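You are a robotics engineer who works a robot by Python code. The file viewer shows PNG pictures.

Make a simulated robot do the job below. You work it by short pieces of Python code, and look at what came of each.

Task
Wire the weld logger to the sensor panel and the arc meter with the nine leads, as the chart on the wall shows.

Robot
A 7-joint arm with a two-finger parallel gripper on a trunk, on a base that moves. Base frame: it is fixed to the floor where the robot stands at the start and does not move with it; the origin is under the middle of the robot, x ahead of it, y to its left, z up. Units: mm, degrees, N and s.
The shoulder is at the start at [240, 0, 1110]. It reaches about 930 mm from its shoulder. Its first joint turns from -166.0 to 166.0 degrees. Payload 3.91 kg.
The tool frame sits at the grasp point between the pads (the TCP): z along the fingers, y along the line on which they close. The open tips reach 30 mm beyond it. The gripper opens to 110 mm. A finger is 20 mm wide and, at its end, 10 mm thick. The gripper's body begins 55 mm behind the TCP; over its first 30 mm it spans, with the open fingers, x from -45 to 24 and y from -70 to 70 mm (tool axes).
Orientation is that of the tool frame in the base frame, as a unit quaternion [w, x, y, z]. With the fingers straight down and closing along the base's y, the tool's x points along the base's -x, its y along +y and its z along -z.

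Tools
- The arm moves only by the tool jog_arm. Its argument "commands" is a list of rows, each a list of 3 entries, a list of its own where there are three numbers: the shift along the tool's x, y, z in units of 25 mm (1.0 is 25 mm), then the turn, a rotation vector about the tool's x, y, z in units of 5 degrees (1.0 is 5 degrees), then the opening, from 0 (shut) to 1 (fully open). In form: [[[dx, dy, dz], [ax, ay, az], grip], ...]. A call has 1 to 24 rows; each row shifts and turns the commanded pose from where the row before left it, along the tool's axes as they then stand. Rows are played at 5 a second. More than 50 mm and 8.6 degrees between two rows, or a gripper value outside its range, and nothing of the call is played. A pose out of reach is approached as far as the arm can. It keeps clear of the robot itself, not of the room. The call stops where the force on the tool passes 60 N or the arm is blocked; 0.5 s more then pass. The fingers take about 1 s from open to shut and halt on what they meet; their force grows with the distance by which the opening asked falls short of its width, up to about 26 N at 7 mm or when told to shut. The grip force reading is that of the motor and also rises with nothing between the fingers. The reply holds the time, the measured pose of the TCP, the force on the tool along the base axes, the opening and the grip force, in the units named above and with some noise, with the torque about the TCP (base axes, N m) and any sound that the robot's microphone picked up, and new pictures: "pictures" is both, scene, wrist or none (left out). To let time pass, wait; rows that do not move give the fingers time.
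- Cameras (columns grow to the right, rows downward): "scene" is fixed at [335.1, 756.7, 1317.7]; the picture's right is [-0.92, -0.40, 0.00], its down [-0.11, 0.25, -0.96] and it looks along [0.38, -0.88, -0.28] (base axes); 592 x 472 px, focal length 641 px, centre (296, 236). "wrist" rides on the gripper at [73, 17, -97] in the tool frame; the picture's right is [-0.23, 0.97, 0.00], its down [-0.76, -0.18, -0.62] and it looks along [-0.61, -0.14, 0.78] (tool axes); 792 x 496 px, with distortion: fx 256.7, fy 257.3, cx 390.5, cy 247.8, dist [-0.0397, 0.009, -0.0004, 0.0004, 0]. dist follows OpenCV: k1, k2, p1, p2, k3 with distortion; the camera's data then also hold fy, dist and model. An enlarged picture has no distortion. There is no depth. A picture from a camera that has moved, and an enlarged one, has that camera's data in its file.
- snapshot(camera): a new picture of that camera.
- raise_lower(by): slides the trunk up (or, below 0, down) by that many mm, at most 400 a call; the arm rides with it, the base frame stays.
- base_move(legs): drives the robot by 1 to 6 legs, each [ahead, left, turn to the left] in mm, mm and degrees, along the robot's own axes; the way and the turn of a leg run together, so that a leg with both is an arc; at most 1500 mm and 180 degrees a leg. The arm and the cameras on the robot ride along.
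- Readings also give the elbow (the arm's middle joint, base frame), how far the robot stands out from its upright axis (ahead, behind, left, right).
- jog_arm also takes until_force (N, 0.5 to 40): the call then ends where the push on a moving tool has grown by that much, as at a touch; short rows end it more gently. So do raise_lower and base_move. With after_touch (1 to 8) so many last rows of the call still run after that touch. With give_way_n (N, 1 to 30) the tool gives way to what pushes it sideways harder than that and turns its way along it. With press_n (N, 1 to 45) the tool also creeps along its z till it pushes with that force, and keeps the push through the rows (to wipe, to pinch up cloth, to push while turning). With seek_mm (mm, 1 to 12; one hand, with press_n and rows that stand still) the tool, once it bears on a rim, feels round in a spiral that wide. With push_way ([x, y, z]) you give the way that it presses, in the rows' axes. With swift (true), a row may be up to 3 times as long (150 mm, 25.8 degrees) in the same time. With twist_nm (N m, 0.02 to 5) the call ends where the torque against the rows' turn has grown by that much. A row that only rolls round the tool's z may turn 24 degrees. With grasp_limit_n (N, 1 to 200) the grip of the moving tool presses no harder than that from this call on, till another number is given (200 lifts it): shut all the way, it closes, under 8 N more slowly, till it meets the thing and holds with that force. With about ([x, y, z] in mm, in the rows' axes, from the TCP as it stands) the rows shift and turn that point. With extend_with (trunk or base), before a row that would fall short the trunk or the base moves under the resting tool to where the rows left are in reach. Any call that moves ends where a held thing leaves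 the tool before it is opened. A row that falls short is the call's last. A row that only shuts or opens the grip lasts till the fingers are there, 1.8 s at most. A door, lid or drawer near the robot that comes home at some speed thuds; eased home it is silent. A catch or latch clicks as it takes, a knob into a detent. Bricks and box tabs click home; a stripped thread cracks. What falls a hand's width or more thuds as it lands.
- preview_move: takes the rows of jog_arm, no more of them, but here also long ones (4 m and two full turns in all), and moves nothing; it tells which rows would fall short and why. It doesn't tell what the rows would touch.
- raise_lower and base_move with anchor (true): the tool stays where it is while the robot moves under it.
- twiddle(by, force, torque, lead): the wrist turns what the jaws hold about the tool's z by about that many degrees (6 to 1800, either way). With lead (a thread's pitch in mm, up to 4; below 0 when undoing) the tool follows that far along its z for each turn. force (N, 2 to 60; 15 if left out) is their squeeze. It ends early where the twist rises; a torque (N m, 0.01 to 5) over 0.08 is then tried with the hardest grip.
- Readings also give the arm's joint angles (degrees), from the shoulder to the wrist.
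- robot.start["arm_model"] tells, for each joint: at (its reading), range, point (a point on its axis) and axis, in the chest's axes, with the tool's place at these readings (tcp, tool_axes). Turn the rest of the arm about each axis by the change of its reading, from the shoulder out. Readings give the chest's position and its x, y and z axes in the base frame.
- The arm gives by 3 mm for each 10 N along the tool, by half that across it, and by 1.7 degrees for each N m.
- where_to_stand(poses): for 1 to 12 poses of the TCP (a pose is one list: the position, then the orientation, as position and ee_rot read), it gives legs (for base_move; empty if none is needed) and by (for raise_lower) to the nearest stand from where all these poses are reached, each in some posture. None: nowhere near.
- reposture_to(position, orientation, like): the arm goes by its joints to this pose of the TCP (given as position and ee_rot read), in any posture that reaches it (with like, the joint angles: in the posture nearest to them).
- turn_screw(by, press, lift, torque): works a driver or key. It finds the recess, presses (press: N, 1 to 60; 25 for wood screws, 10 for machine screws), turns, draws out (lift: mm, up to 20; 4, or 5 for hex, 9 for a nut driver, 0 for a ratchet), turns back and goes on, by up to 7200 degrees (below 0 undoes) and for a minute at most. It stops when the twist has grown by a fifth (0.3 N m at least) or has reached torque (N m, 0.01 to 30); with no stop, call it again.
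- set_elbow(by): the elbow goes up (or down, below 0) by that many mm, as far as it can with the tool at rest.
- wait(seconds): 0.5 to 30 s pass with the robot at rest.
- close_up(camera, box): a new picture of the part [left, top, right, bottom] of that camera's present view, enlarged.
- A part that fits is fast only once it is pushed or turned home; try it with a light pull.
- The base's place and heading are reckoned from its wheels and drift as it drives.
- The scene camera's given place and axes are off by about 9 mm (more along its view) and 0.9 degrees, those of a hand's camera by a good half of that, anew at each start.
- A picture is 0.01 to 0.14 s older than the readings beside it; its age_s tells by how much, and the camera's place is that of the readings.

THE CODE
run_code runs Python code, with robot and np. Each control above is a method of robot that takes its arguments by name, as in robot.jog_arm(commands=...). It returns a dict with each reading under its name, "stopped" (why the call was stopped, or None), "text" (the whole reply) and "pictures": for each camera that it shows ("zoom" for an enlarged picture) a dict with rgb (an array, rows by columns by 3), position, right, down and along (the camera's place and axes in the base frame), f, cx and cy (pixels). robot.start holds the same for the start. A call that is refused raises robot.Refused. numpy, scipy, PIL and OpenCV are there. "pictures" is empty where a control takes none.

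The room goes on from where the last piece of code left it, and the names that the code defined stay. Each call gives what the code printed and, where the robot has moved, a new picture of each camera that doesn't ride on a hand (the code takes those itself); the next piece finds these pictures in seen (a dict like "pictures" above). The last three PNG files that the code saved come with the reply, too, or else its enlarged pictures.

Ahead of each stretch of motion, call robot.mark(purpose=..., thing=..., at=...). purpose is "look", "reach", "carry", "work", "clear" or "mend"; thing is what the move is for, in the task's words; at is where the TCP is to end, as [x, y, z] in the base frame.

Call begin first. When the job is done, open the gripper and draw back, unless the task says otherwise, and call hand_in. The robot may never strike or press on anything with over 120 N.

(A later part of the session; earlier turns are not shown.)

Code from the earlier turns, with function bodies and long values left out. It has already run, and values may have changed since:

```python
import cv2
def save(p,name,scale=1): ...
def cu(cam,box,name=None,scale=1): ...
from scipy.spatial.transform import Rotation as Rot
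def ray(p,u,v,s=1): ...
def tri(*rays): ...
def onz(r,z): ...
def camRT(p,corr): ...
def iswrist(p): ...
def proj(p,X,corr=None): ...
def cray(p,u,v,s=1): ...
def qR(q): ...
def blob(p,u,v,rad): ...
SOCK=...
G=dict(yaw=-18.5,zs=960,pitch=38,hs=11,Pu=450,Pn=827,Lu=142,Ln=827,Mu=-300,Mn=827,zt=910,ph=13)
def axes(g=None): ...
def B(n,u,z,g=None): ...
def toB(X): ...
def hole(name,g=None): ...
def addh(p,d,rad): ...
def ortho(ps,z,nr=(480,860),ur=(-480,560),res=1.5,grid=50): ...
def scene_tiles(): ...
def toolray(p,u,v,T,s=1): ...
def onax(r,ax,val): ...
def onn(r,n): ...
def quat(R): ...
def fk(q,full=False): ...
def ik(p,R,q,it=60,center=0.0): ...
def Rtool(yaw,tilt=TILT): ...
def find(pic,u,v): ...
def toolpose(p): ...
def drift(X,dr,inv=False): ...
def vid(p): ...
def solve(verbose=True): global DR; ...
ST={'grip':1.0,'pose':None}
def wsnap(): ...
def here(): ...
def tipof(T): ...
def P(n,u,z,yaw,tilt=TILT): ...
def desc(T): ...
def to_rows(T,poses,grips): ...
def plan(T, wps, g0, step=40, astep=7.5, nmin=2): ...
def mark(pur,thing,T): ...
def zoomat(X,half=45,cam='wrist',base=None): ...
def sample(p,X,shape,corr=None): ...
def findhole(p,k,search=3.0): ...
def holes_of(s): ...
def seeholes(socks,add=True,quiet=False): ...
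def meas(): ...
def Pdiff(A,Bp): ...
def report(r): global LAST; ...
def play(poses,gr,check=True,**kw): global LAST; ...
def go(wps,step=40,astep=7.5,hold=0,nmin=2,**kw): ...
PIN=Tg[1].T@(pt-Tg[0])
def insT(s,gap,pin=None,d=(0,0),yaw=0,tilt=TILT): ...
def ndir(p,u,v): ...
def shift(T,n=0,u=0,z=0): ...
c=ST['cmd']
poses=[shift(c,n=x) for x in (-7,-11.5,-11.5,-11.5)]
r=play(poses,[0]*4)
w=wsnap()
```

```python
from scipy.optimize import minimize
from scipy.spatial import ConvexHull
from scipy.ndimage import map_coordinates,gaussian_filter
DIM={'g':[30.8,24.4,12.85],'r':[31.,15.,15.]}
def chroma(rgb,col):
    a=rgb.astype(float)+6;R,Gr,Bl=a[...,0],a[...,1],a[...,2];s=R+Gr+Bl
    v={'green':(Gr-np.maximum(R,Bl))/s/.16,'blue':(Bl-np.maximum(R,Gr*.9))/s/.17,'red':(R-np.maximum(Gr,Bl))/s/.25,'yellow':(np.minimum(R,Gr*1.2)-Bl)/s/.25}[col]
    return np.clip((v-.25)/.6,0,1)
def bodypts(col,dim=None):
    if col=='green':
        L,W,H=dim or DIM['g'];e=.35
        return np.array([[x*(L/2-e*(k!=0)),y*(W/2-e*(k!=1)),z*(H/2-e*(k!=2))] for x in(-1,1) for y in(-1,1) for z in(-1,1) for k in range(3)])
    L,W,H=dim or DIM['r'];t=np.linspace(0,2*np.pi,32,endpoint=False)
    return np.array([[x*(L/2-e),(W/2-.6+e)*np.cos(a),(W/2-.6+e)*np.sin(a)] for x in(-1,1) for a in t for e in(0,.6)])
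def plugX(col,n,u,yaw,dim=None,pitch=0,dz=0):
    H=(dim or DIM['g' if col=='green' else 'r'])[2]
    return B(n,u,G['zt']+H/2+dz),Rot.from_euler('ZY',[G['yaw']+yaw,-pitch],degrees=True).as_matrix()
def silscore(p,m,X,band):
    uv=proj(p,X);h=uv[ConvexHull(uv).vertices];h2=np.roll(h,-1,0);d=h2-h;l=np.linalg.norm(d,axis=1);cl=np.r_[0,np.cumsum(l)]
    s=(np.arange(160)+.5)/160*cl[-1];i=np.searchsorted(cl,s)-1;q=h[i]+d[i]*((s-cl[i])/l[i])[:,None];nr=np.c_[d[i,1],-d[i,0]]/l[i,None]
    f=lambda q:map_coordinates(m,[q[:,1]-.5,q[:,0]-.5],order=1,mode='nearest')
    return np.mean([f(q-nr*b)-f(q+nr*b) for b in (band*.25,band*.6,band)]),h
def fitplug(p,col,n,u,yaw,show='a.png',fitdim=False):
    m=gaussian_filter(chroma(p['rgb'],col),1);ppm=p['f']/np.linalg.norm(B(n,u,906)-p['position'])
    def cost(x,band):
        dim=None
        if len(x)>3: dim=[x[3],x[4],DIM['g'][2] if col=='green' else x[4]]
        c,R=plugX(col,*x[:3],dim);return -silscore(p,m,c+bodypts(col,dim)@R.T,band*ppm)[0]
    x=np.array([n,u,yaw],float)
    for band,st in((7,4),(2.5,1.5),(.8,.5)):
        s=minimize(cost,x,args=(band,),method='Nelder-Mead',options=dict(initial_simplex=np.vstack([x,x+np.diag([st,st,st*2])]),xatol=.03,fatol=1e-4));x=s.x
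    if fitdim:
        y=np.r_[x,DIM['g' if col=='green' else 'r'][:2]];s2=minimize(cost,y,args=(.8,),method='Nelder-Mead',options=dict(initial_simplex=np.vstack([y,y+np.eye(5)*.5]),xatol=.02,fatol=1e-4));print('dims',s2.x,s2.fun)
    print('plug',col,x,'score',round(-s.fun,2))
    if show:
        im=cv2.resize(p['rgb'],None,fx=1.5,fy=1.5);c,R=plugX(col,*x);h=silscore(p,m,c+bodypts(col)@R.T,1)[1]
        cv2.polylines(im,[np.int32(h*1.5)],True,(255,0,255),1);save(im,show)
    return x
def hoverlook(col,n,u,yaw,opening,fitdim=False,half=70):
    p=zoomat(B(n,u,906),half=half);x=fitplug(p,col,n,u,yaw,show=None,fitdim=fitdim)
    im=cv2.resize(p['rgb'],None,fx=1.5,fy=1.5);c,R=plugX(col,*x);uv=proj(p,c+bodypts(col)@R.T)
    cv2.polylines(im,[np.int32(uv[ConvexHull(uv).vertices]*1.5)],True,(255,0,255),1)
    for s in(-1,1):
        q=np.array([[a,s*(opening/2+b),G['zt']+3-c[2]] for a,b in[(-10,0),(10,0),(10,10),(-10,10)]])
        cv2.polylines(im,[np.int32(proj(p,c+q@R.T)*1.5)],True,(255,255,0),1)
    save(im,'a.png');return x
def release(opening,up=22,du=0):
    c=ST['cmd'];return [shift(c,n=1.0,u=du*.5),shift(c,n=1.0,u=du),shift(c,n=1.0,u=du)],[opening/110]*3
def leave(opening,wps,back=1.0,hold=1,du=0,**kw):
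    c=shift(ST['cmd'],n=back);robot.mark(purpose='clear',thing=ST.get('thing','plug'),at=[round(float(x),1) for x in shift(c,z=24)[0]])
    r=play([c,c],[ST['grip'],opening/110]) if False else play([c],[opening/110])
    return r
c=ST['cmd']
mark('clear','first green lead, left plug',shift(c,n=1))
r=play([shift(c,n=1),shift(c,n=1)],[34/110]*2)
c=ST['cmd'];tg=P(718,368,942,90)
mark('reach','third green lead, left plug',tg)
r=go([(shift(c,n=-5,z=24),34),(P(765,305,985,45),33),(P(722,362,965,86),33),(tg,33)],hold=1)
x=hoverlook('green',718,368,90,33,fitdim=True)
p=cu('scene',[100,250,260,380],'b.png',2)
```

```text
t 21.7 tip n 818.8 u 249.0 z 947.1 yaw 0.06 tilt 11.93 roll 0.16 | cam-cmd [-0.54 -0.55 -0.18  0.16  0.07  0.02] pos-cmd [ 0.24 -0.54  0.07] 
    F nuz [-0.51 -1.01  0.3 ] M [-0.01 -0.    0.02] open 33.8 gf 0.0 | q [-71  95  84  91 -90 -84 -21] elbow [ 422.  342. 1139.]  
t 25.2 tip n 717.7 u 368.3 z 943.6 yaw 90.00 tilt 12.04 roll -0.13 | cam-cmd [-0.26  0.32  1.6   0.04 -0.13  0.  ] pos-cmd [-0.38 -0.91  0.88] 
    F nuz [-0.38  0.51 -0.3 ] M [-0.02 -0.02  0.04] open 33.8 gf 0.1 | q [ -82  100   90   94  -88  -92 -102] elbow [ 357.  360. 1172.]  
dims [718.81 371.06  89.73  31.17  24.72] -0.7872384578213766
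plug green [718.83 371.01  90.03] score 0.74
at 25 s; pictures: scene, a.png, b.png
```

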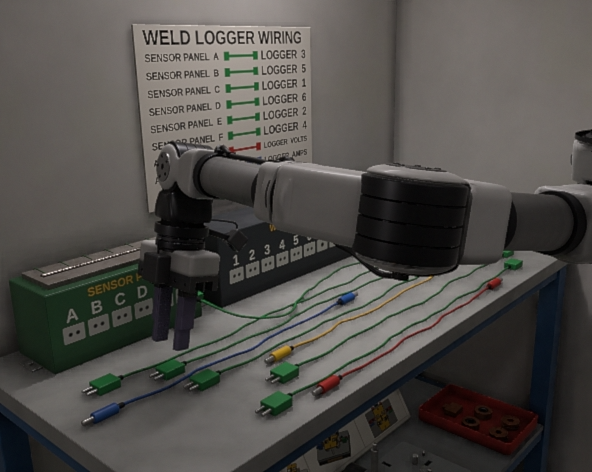

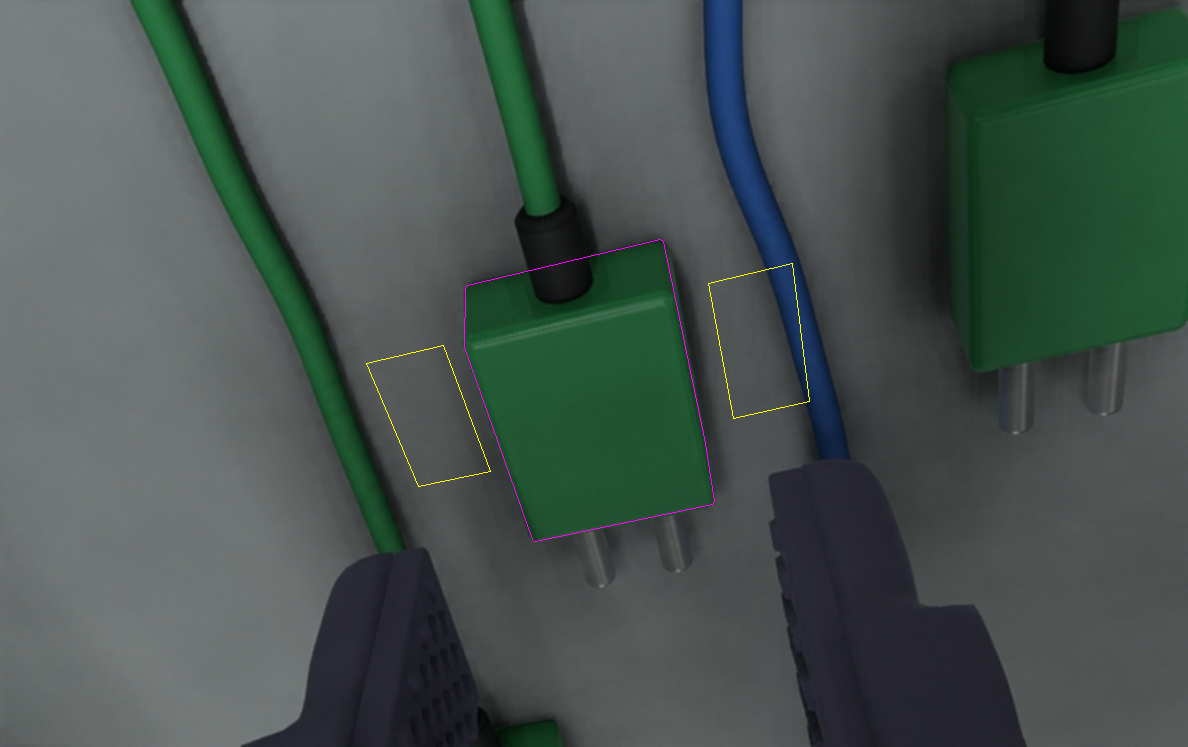

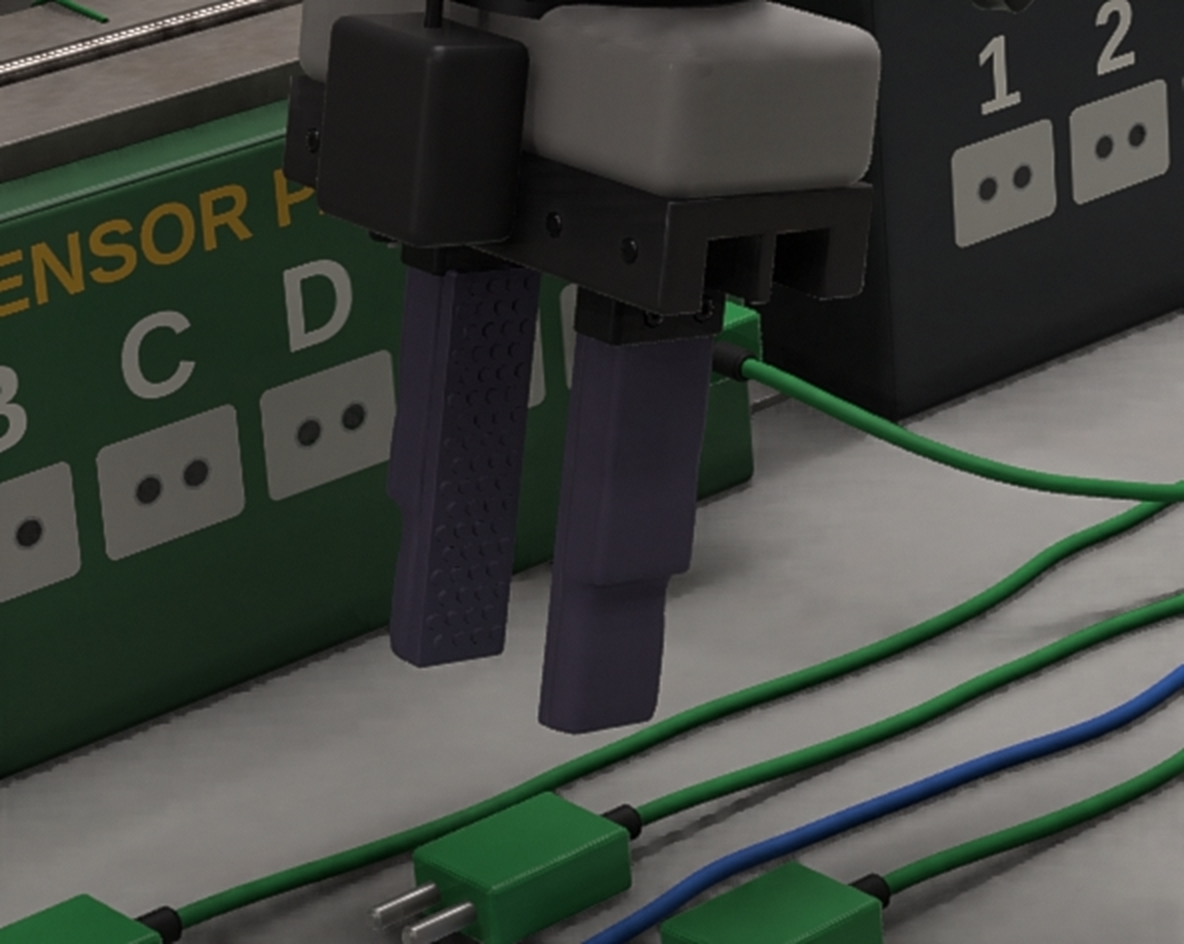

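```python
DIM['g']=[31.1,24.7,12.85]
ZG=902.7
def grasp(x,opening,side=0,back=0.5,z=None,thing='plug'):
    n,u,yaw=x;a=np.radians(yaw);z=z or ZG
    n+=-back*np.cos(a)-side*np.sin(a);u+=-back*np.sin(a)+side*np.cos(a)
    tg=P(n,u,z,yaw);mark('reach',thing,tg);ST['thing']=thing
    z0=toB(tipof(ST['cmd']))[2]
    poses,gr=plan(ST['cmd'],[(P(n,u,max(921,z0-22),yaw),opening)],ST['grip'],step=20,astep=6,nmin=2)
    poses+=[P(n,u,z+9,yaw),P(n,u,z+2.5,yaw),tg,tg];gr+=[opening/110]*3+[0]
    return play(poses,gr)
def handbox(): return cu('wrist',[330,150,470,270])
PINLEN={'g':15.0,'r':15.0}
def inhand(col,fitdim=False):
    # plug pose while it still lies on the bench, gripped
    global PIN,PLUGR,WG
    T=here();t=toB(tipof(T));yv=T[1][:,1];yaw=np.degrees(np.arctan2(yv[1],yv[0]))-90-G['yaw']
    WG=handbox();x=fitplug(WG,col,t[0],t[1],yaw,show='c.png',fitdim=fitdim)
    c,R=plugX(col,*x);k='g' if col=='green' else 'r'
    PLUGC=T[1].T@(c-T[0]);ST['plugc']=PLUGC
    d=-Rtool(0).T@Rot.from_euler('z',G['yaw'],degrees=True).apply([-1,0,0])
    PIN=PLUGC+d*(DIM[k][0]/2+PINLEN[k]);ST['col']=col
    print('plug centre in tool',PLUGC,'yaw in hand %.2f'%((x[2]-yaw+180)%360-180),'pin',PIN)
r=grasp(x,31,side=-0.5,thing='third green lead, left plug')
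inhand('green')
assert 23<r['opening']<25
```

```text
t 27.5 tip n 719.7 u 370.2 z 905.5 yaw 90.15 tilt 11.83 roll 0.08 | cam-cmd [ 0.4  -0.32  2.78 -0.17  0.08  0.11] pos-cmd [ 0.99 -0.21  2.64] 
    F nuz [-2.1  -1.95  6.1 ] M [-0.    0.17  0.  ] open 24.0 gf 26.3 | q [ -81   97   93   94  -85  -89 -103] elbow [ 364.  365. 1154.]  
plug green [719.88 371.22  89.98] score 0.65
plug centre in tool [-1.14 -0.15 29.55] yaw in hand -0.17 pin [-31.03  -0.15  35.9 ]
at 28 s; pictures: scene, c.png
```

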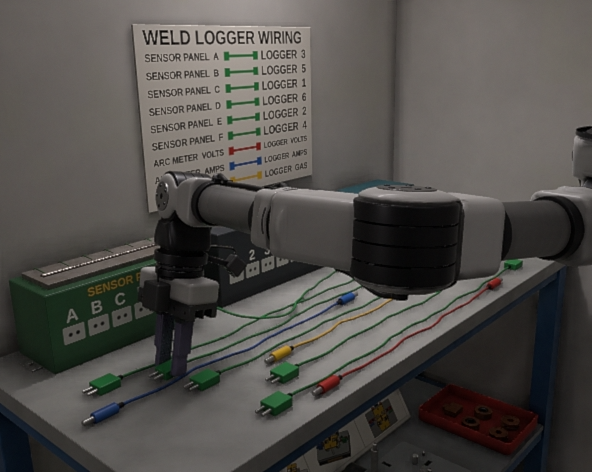

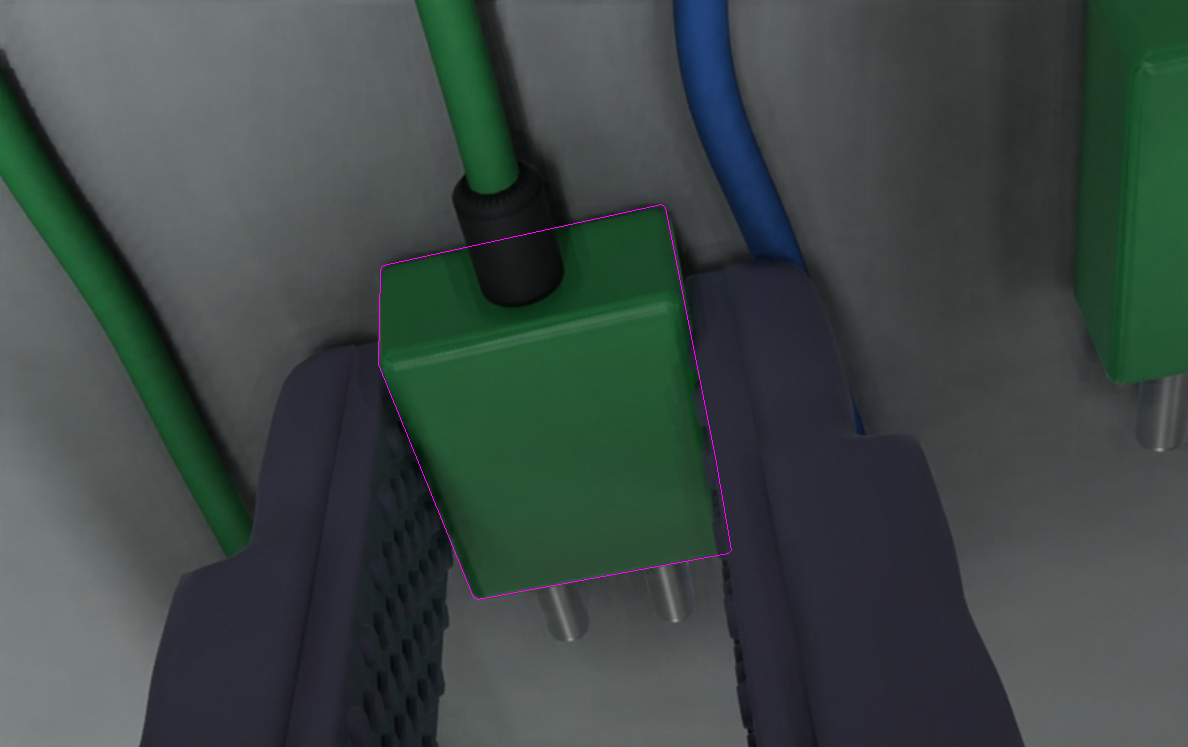

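```python
def plugframe(pitch=0.,dx=0.):
    # plug axes in the tool frame, after a slip about the middle of the pads' contact
    R0=Rtool(0).T@Rot.from_euler('z',G['yaw'],degrees=True).as_matrix();c=ST['plugc']
    tipz=np.array([0,0,29.5]);h=(R0.T@(tipz-c))[2];top=6.4 if ST['col']=='green' else 0
    piv=c+R0@np.array([-1.2,0,(h+top)/2 if ST['col']=='green' else 0])
    Rp=R0@Rot.from_euler('y',-pitch,degrees=True).as_matrix()
    return piv+Rp@(R0.T@(c-piv))+Rp[:,0]*dx,Rp
def pinpts(col):
    k='g' if col=='green' else 'r';x0=DIM[k][0]/2;x1=x0+PINLEN[k];t=np.linspace(0,2*np.pi,24,endpoint=False)
    rad=PINR[k];out=[]
    for y in ((-5.5,5.5) if k=='g' else (0,)):
        out.append(np.array([[x,y+rr*np.cos(a),rr*np.sin(a)] for x,rr in((x0,rad),(x1-.6,rad),(x1,rad-.6)) for a in t]))
    return out
PINR={'g':2.1,'r':3.4}
def setpin(pitch=0.,dx=0.):
    global PIN
    c,R=plugframe(pitch,dx);k='g' if ST['col']=='green' else 'r';PIN=c+R[:,0]*(DIM[k][0]/2+PINLEN[k]);ST['pitch']=pitch;return PIN
def fitpitch(p):
    T=toolpose(p);g=gaussian_filter(p['rgb'].astype(float).mean(2),1.2);gy,gx=np.gradient(np.log(g+8));res=[]
    for th in np.arange(-8,14,.25):
        c,R=plugframe(th);s=0
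        for pts in pinpts(ST['col']):
            uv=proj(p,T[0]+(c+pts@R.T)@T[1].T);h=uv[ConvexHull(uv).vertices];ax=uv[-24:].mean(0)-uv[:24].mean(0);ax/=np.linalg.norm(ax)
            d=np.roll(h,-1,0)-h;l=np.linalg.norm(d,axis=1);nr=np.c_[d[:,1],-d[:,0]]/l[:,None];q=h+d/2;m=(nr@ax>.6)
            f=lambda im:map_coordinates(im,[q[m,1]-.5,q[m,0]-.5],order=1)
            s+=np.average(np.abs(f(gx)*nr[m,0]+f(gy)*nr[m,1]),weights=l[m])
        res.append((s,th))
    res=np.array(res);i=[j for j in range(1,len(res)-1) if res[j,0]>=res[j-1,0] and res[j,0]>=res[j+1,0]];i=sorted(i,key=lambda j:-res[j,0])[:3]
    return [(float(res[j,1]),round(float(res[j,0]),3)) for j in i]
def overlay(p,pitch,s=None,name='a.png',k=2):
    T=toolpose(p);c,R=plugframe(pitch);im=cv2.resize(np.uint8(255*(p['rgb']/255.)**.7),None,fx=k,fy=k,interpolation=cv2.INTER_CUBIC)
    for pts in pinpts(ST['col'])+[bodypts(ST['col'])]:
        uv=proj(p,T[0]+(c+pts@R.T)@T[1].T);cv2.polylines(im,[np.int32(uv[ConvexHull(uv).vertices]*k)],True,(255,0,255),1)
    save(im,name)
def neighbours(s):
    return [k for k in SOCK if abs(toB(hole(k)-hole(s))[1])<130 and k not in USED]
USED={'F'}
def aim(s,pitch=None):
    p=handbox();fp=fitpitch(p);th=fp[0][0] if pitch is None else pitch;setpin(th);overlay(p,th)
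    d=seeholes([k for k in neighbours(s) if k!=s],add=False,quiet=True)
    own={k:findhole(p,k) for k in holes_of(s)};own={k:toB(v[0]-hole(k)) for k,v in own.items() if v}
    allv=np.array(list(d.values())+list(own.values())*2);off=np.median(allv,0) if len(allv) else np.zeros(3)
    T=here();X=toB(T[0]+T[1]@PIN);H=toB(hole(s))+off;e=H-X
    print('pitch',fp,'| hole offsets',off[1:],'n=',len(d),'own',{k:v[1:] for k,v in own.items()},'| gap,du,dz',e)
    ST['err']=e;return e
setpin(2.5)
tg=insT('B',8);mark('carry','third green lead, left plug to sensor panel B',tg)
r=go([(P(720,374,928,90),0),(P(738,400,962,58),0),(P(775,404,955,10),0),(tg,0)],hold=1)
e=aim('B')
p=cu('scene',[40,290,170,394],'b.png',2)
```

```text
t 30.9 tip n 795.3 u 400.5 z 948.1 yaw 0.36 tilt 12.40 roll 0.00 | cam-cmd [-1.35 -0.5   0.11  0.   -0.4   0.36] pos-cmd [-1.66  0.2  -0.15] 
    F nuz [-0.16  0.47  0.4 ] M [-0.01 -0.    0.  ] open 24.0 gf 26.1 | q [-77  94  84  75 -92 -84   1] elbow [ 388.  358. 1134.]  
pitch [(1.75, 0.217), (7.25, 0.177), (-5.5, 0.023)] | hole offsets [-0.72 -0.3 ] n= 5 own {} | gap,du,dz [ 9.39 -0.42 -0.22]
at 31 s; pictures: scene, a.png, b.png
```

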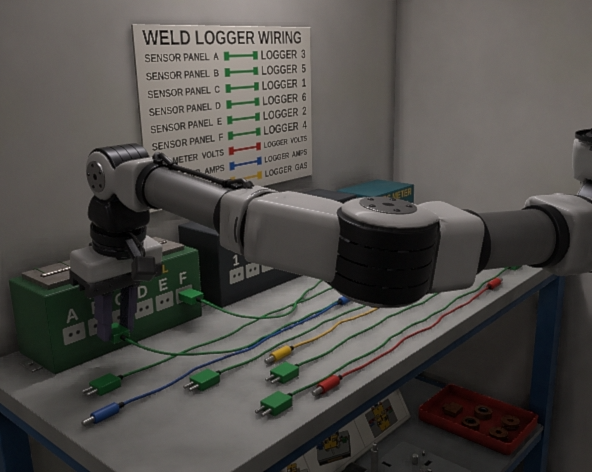

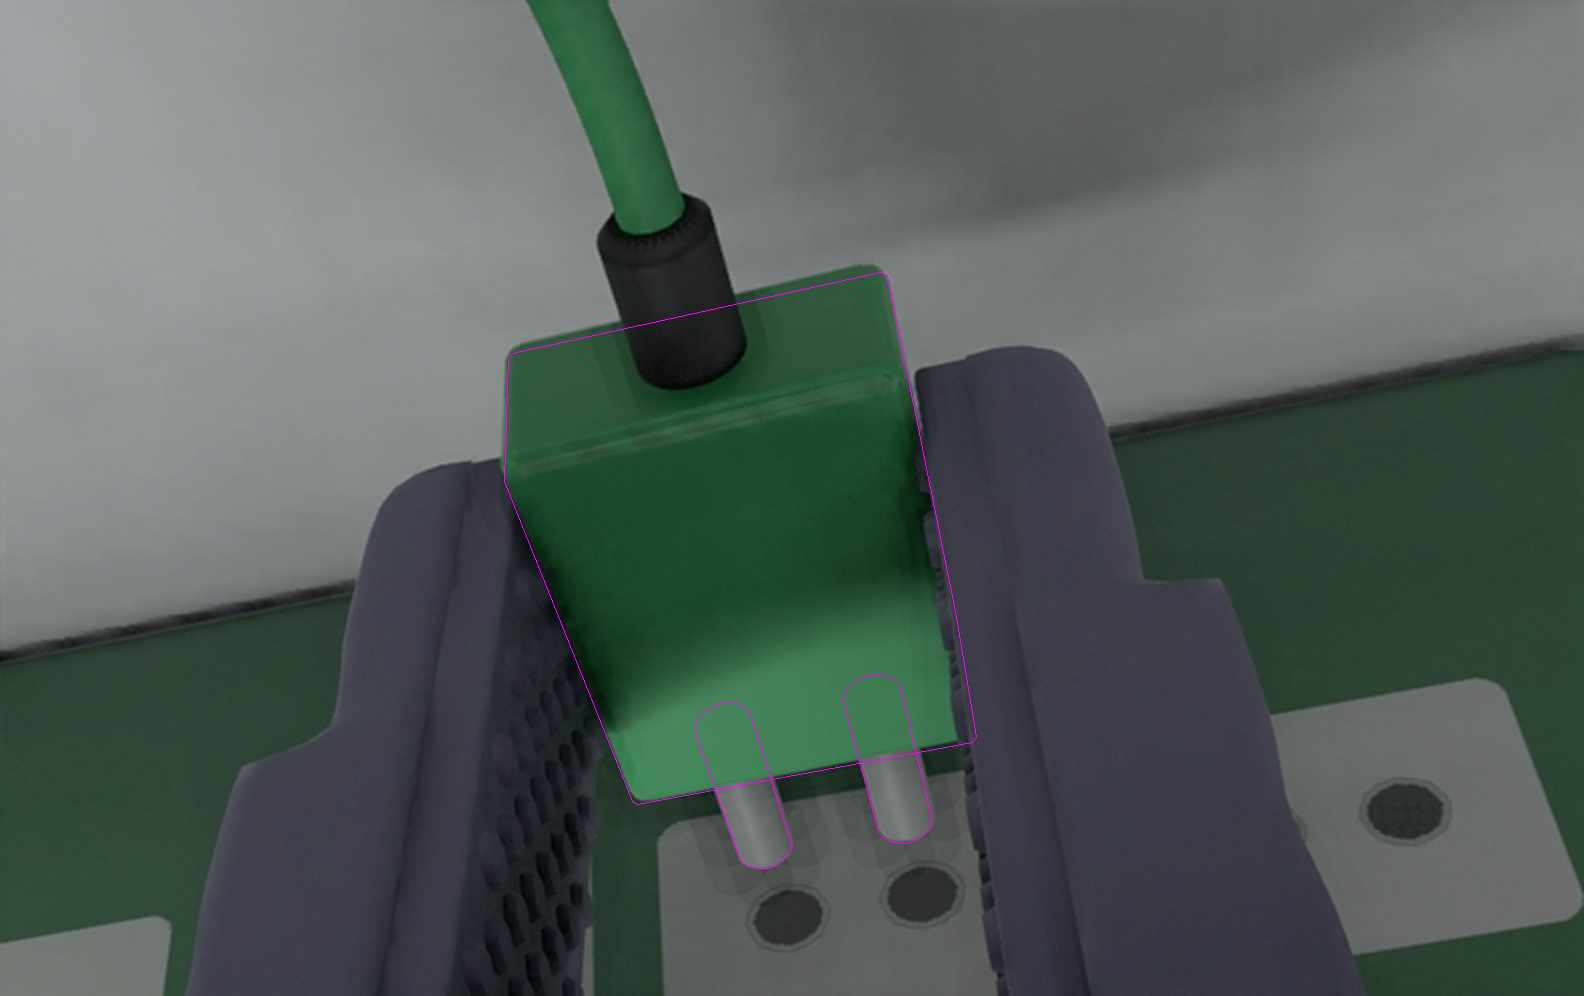

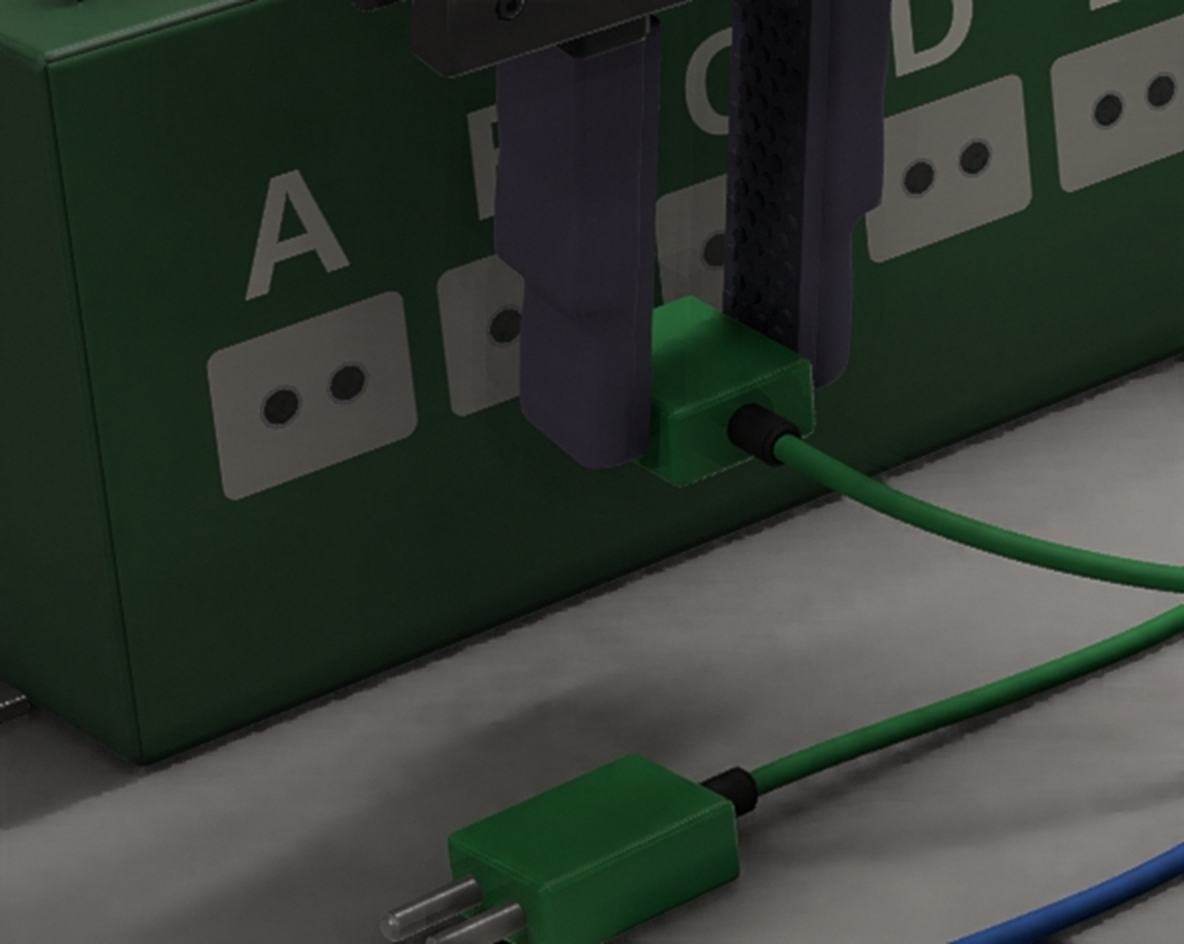

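```python
def push(s,e=None,over=9.0,fmax=26,corr=1.0):
    e=ST['err'] if e is None else e
    c=ST['cmd'];T=here();lead=toB(tipof(c)-tipof(T))[0];k='g' if ST['col']=='green' else 'r'
    home=e[0]+PINLEN[k]-lead;tot=home+over;du,dz=e[1]*corr,e[2]*corr
    mark('work','press '+ST['thing']+' home in '+s,shift(c,n=home))
    xs=np.linspace(0,tot,int(np.ceil(tot/4.0))+1)[1:]
    poses=[shift(c,n=x,u=du,z=dz) for x in xs];ST['home']=shift(c,n=home,u=du,z=dz)
    r=play(poses+[poses[-1]],[0]*(len(poses)+1),until_force=fmax)
    T=here();print('pin depth',round(toB(T[0]+T[1]@PIN)[0]-toB(hole(s))[0],1))
    return r
def tug(s,amount=0.7):
    T=meas();c=ST['cmd'];d=toB(tipof(c)-tipof(T))[0];n0=toB(tipof(T))[0]
    tg=shift(c,n=-d-amount-0.3);mark('work','light pull on '+ST['thing']+' in '+s,tg)
    r=play([shift(c,n=-d*.7),tg,tg,tg],[0]*4)
    print('moved back',round(n0-toB(tipof(meas()))[0],1))
    return r
def snapped(r): return 'snap' in r['text']
r=push('B')
if snapped(r): r=tug('B')
p=handbox()
```

```text
t 33.0 tip n 819.1 u 401.4 z 948.3 yaw -0.16 tilt 10.48 roll -0.09 | cam-cmd [-9.64  0.77  0.61 -0.09  1.52 -0.16] pos-cmd [-8.99  0.6  -0.55] 
    F nuz [-18.79  -2.39  -1.5 ] M [-0.03  0.64 -0.1 ] open 24.0 gf 26.6 | q [-70  94  85  66 -93 -86   4] elbow [ 423.  344. 1138.]  ['heard: snap']
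pin depth 14.4
t 33.9 tip n 819.5 u 401.0 z 947.1 yaw 0.04 tilt 11.98 roll 0.20 | cam-cmd [ 1.08  0.39 -0.64  0.2   0.02  0.04] pos-cmd [ 2.54  0.14 -0.09] 
    F nuz [ 4.37  2.39 -3.3 ] M [0.05 0.13 0.02] open 23.7 gf 26.8 | q [-72  94  85  69 -92 -84   3] elbow [ 415.  348. 1137.]  ['mean force: [5.36, 0.58, -4.24]']
moved back -0.8
at 34 s; pictures: scene, 152_zoom.png
```

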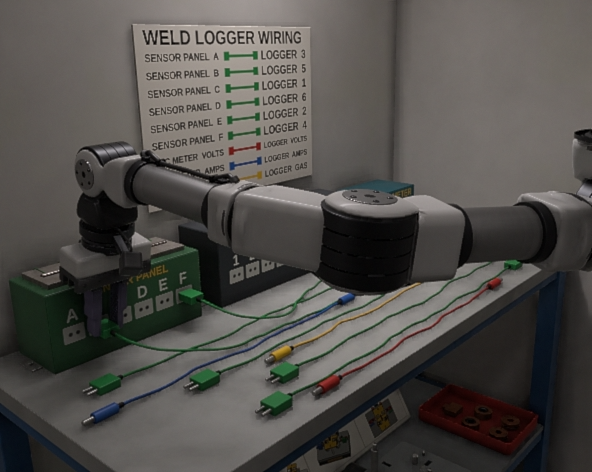

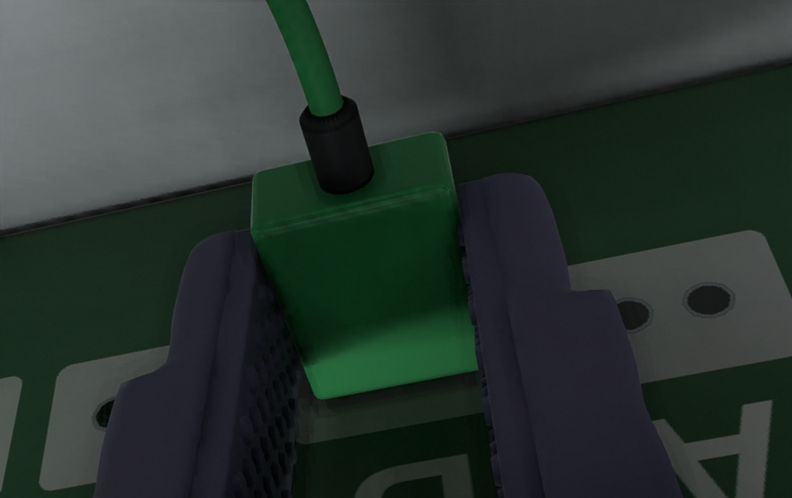

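```python
def letgo(s,opening,du=0):
    USED.add(s);c=ST['cmd'];t=shift(c,n=1,u=du)
    mark('clear',ST['thing'],t)
    return play([shift(c,n=1,u=du*.3),t],[opening/110]*2)
r=letgo('B',33)
c=ST['cmd'];tg=P(752,448,940,90)
mark('reach','second green lead, left plug',tg)
r=go([(shift(c,n=-5,z=24),33),(P(775,430,980,50),33),(P(753,447,962,86),33),(tg,33)],hold=1)
x=hoverlook('green',752,448,90,33)
p=cu('scene',[30,260,330,440],'b.png',2)
```

```text
t 34.9 tip n 817.6 u 399.3 z 950.6 yaw 0.04 tilt 12.25 roll -0.20 | cam-cmd [-1.83 -1.35  2.83 -0.2  -0.25  0.04] pos-cmd [-0.33 -0.5   3.46] 
    F nuz [-1.14  0.57  0.4 ] M [ 0.01 -0.01  0.03] open 33.0 gf 0.1 | q [-72  94  84  69 -93 -84   3] elbow [ 414.  349. 1137.]  
t 38.1 tip n 752.7 u 447.7 z 941.1 yaw 90.40 tilt 11.92 roll -0.33 | cam-cmd [ 0.68 -0.32  1.14 -0.08 -0.33  0.4 ] pos-cmd [1.25 0.25 1.25] 
    F nuz [0.35 0.85 0.9 ] M [-0.06 -0.02  0.02] open 33.0 gf 0.0 | q [-76  99  92  74 -88 -89 -89] elbow [ 392.  351. 1163.]  
plug green [751.31 449.24  91.76] score 0.78
at 38 s; pictures: scene, a.png, b.png
```

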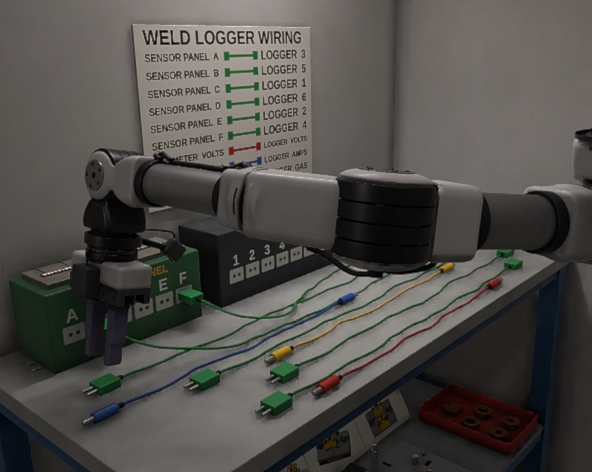

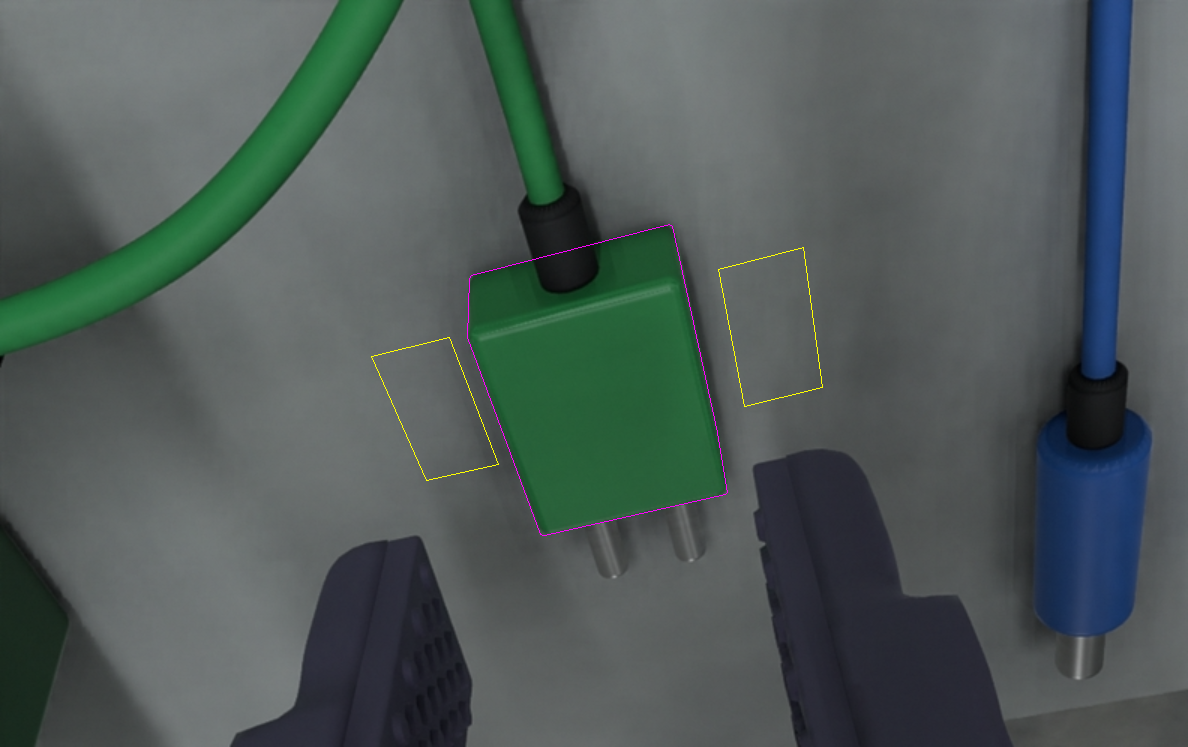

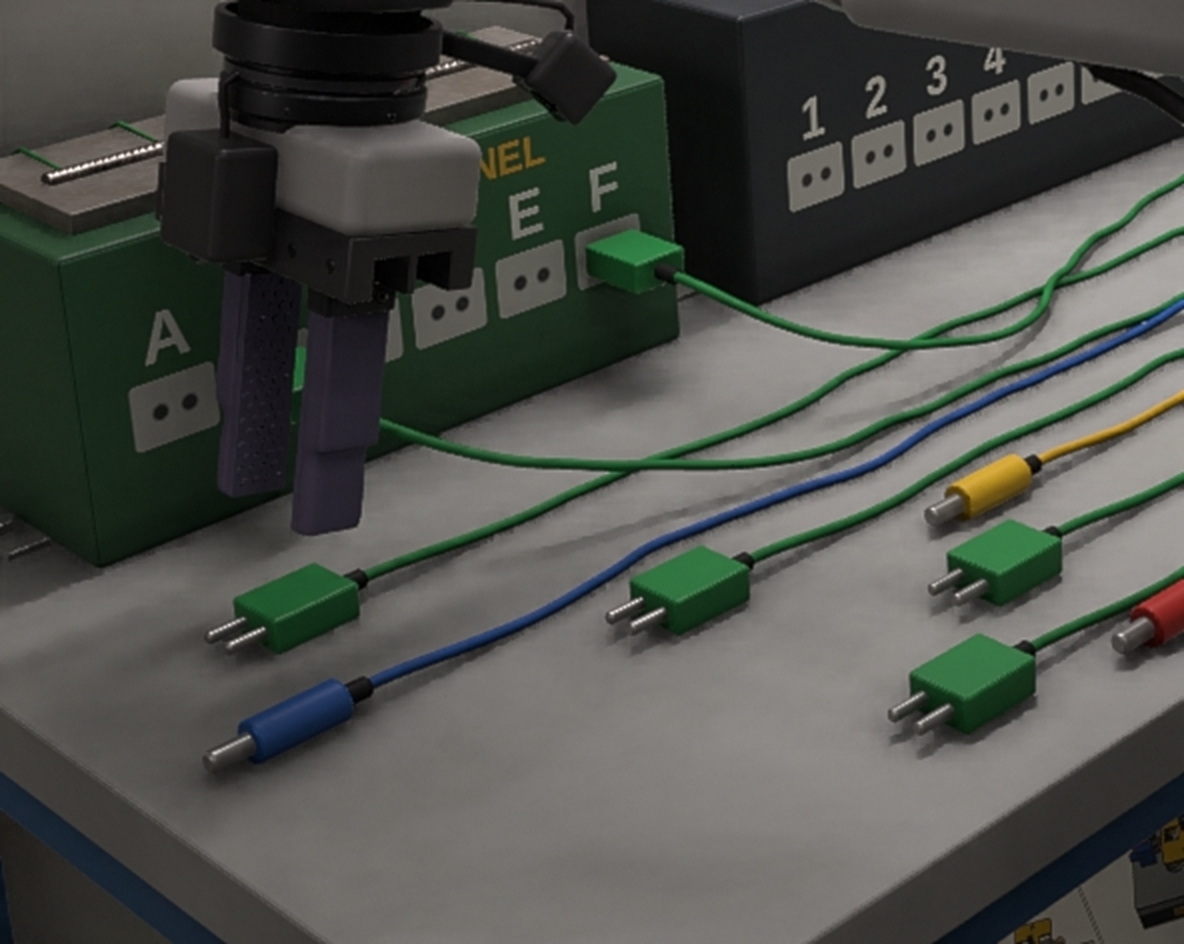

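```python
pb=zoomat(B(689,487,906),half=50);xb=fitplug(pb,'blue',689,487,90,show='b.png',fitdim=True)
r=grasp(x,33,thing='second green lead, left plug')
inhand('green')
assert 23<r['opening']<25
setpin(2.5)
tg=insT('A',8);mark('carry','second green lead, left plug to sensor panel A',tg)
r=go([(P(750,452,925,88),0),(P(755,455,952,50),0),(P(778,441,949,6),0),(tg,0)],hold=1)
e=aim('A')
```

```text
dims [690.89 487.21  91.22  31.61  14.  ] -0.7846676078985724
plug blue [691.53 486.44  91.49] score 0.47
t 40.0 tip n 752.3 u 448.3 z 903.3 yaw 91.91 tilt 11.89 roll -0.30 | cam-cmd [ 0.96 -0.48  0.59 -0.1  -0.3   0.15] pos-cmd [ 0.81 -1.59  0.24] 
    F nuz [ 0.06 -0.19  0.1 ] M [ 0.03 -0.02 -0.01] open 24.1 gf 26.3 | q [-76  96  94  74 -85 -88 -91] elbow [ 393.  355. 1144.]  
plug green [752.48 450.27  91.69] score 0.65
plug centre in tool [-2.55 -0.28 27.61] yaw in hand -0.22 pin [-32.43  -0.28  33.97]
t 43.3 tip n 793.3 u 438.5 z 945.9 yaw 0.11 tilt 12.05 roll -0.25 | cam-cmd [-2.45 -0.69  0.08 -0.25 -0.05  0.12] pos-cmd [-0.51 -0.06 -1.71] 
    F nuz [ 0.51  0.06 -0.3 ] M [ 0.02 -0.02  0.01] open 24.1 gf 26.6 | q [-75  94  85  67 -93 -84   8] elbow [ 396.  354. 1136.]  
pitch [(0.0, 0.218), (9.25, 0.158), (-7.5, 0.048)] | hole offsets [-1.02 -0.33] n= 4 own {} | gap,du,dz [10.51 -0.41  0.94]
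at 43 s; pictures: scene, b.png, c.png, a.png
```

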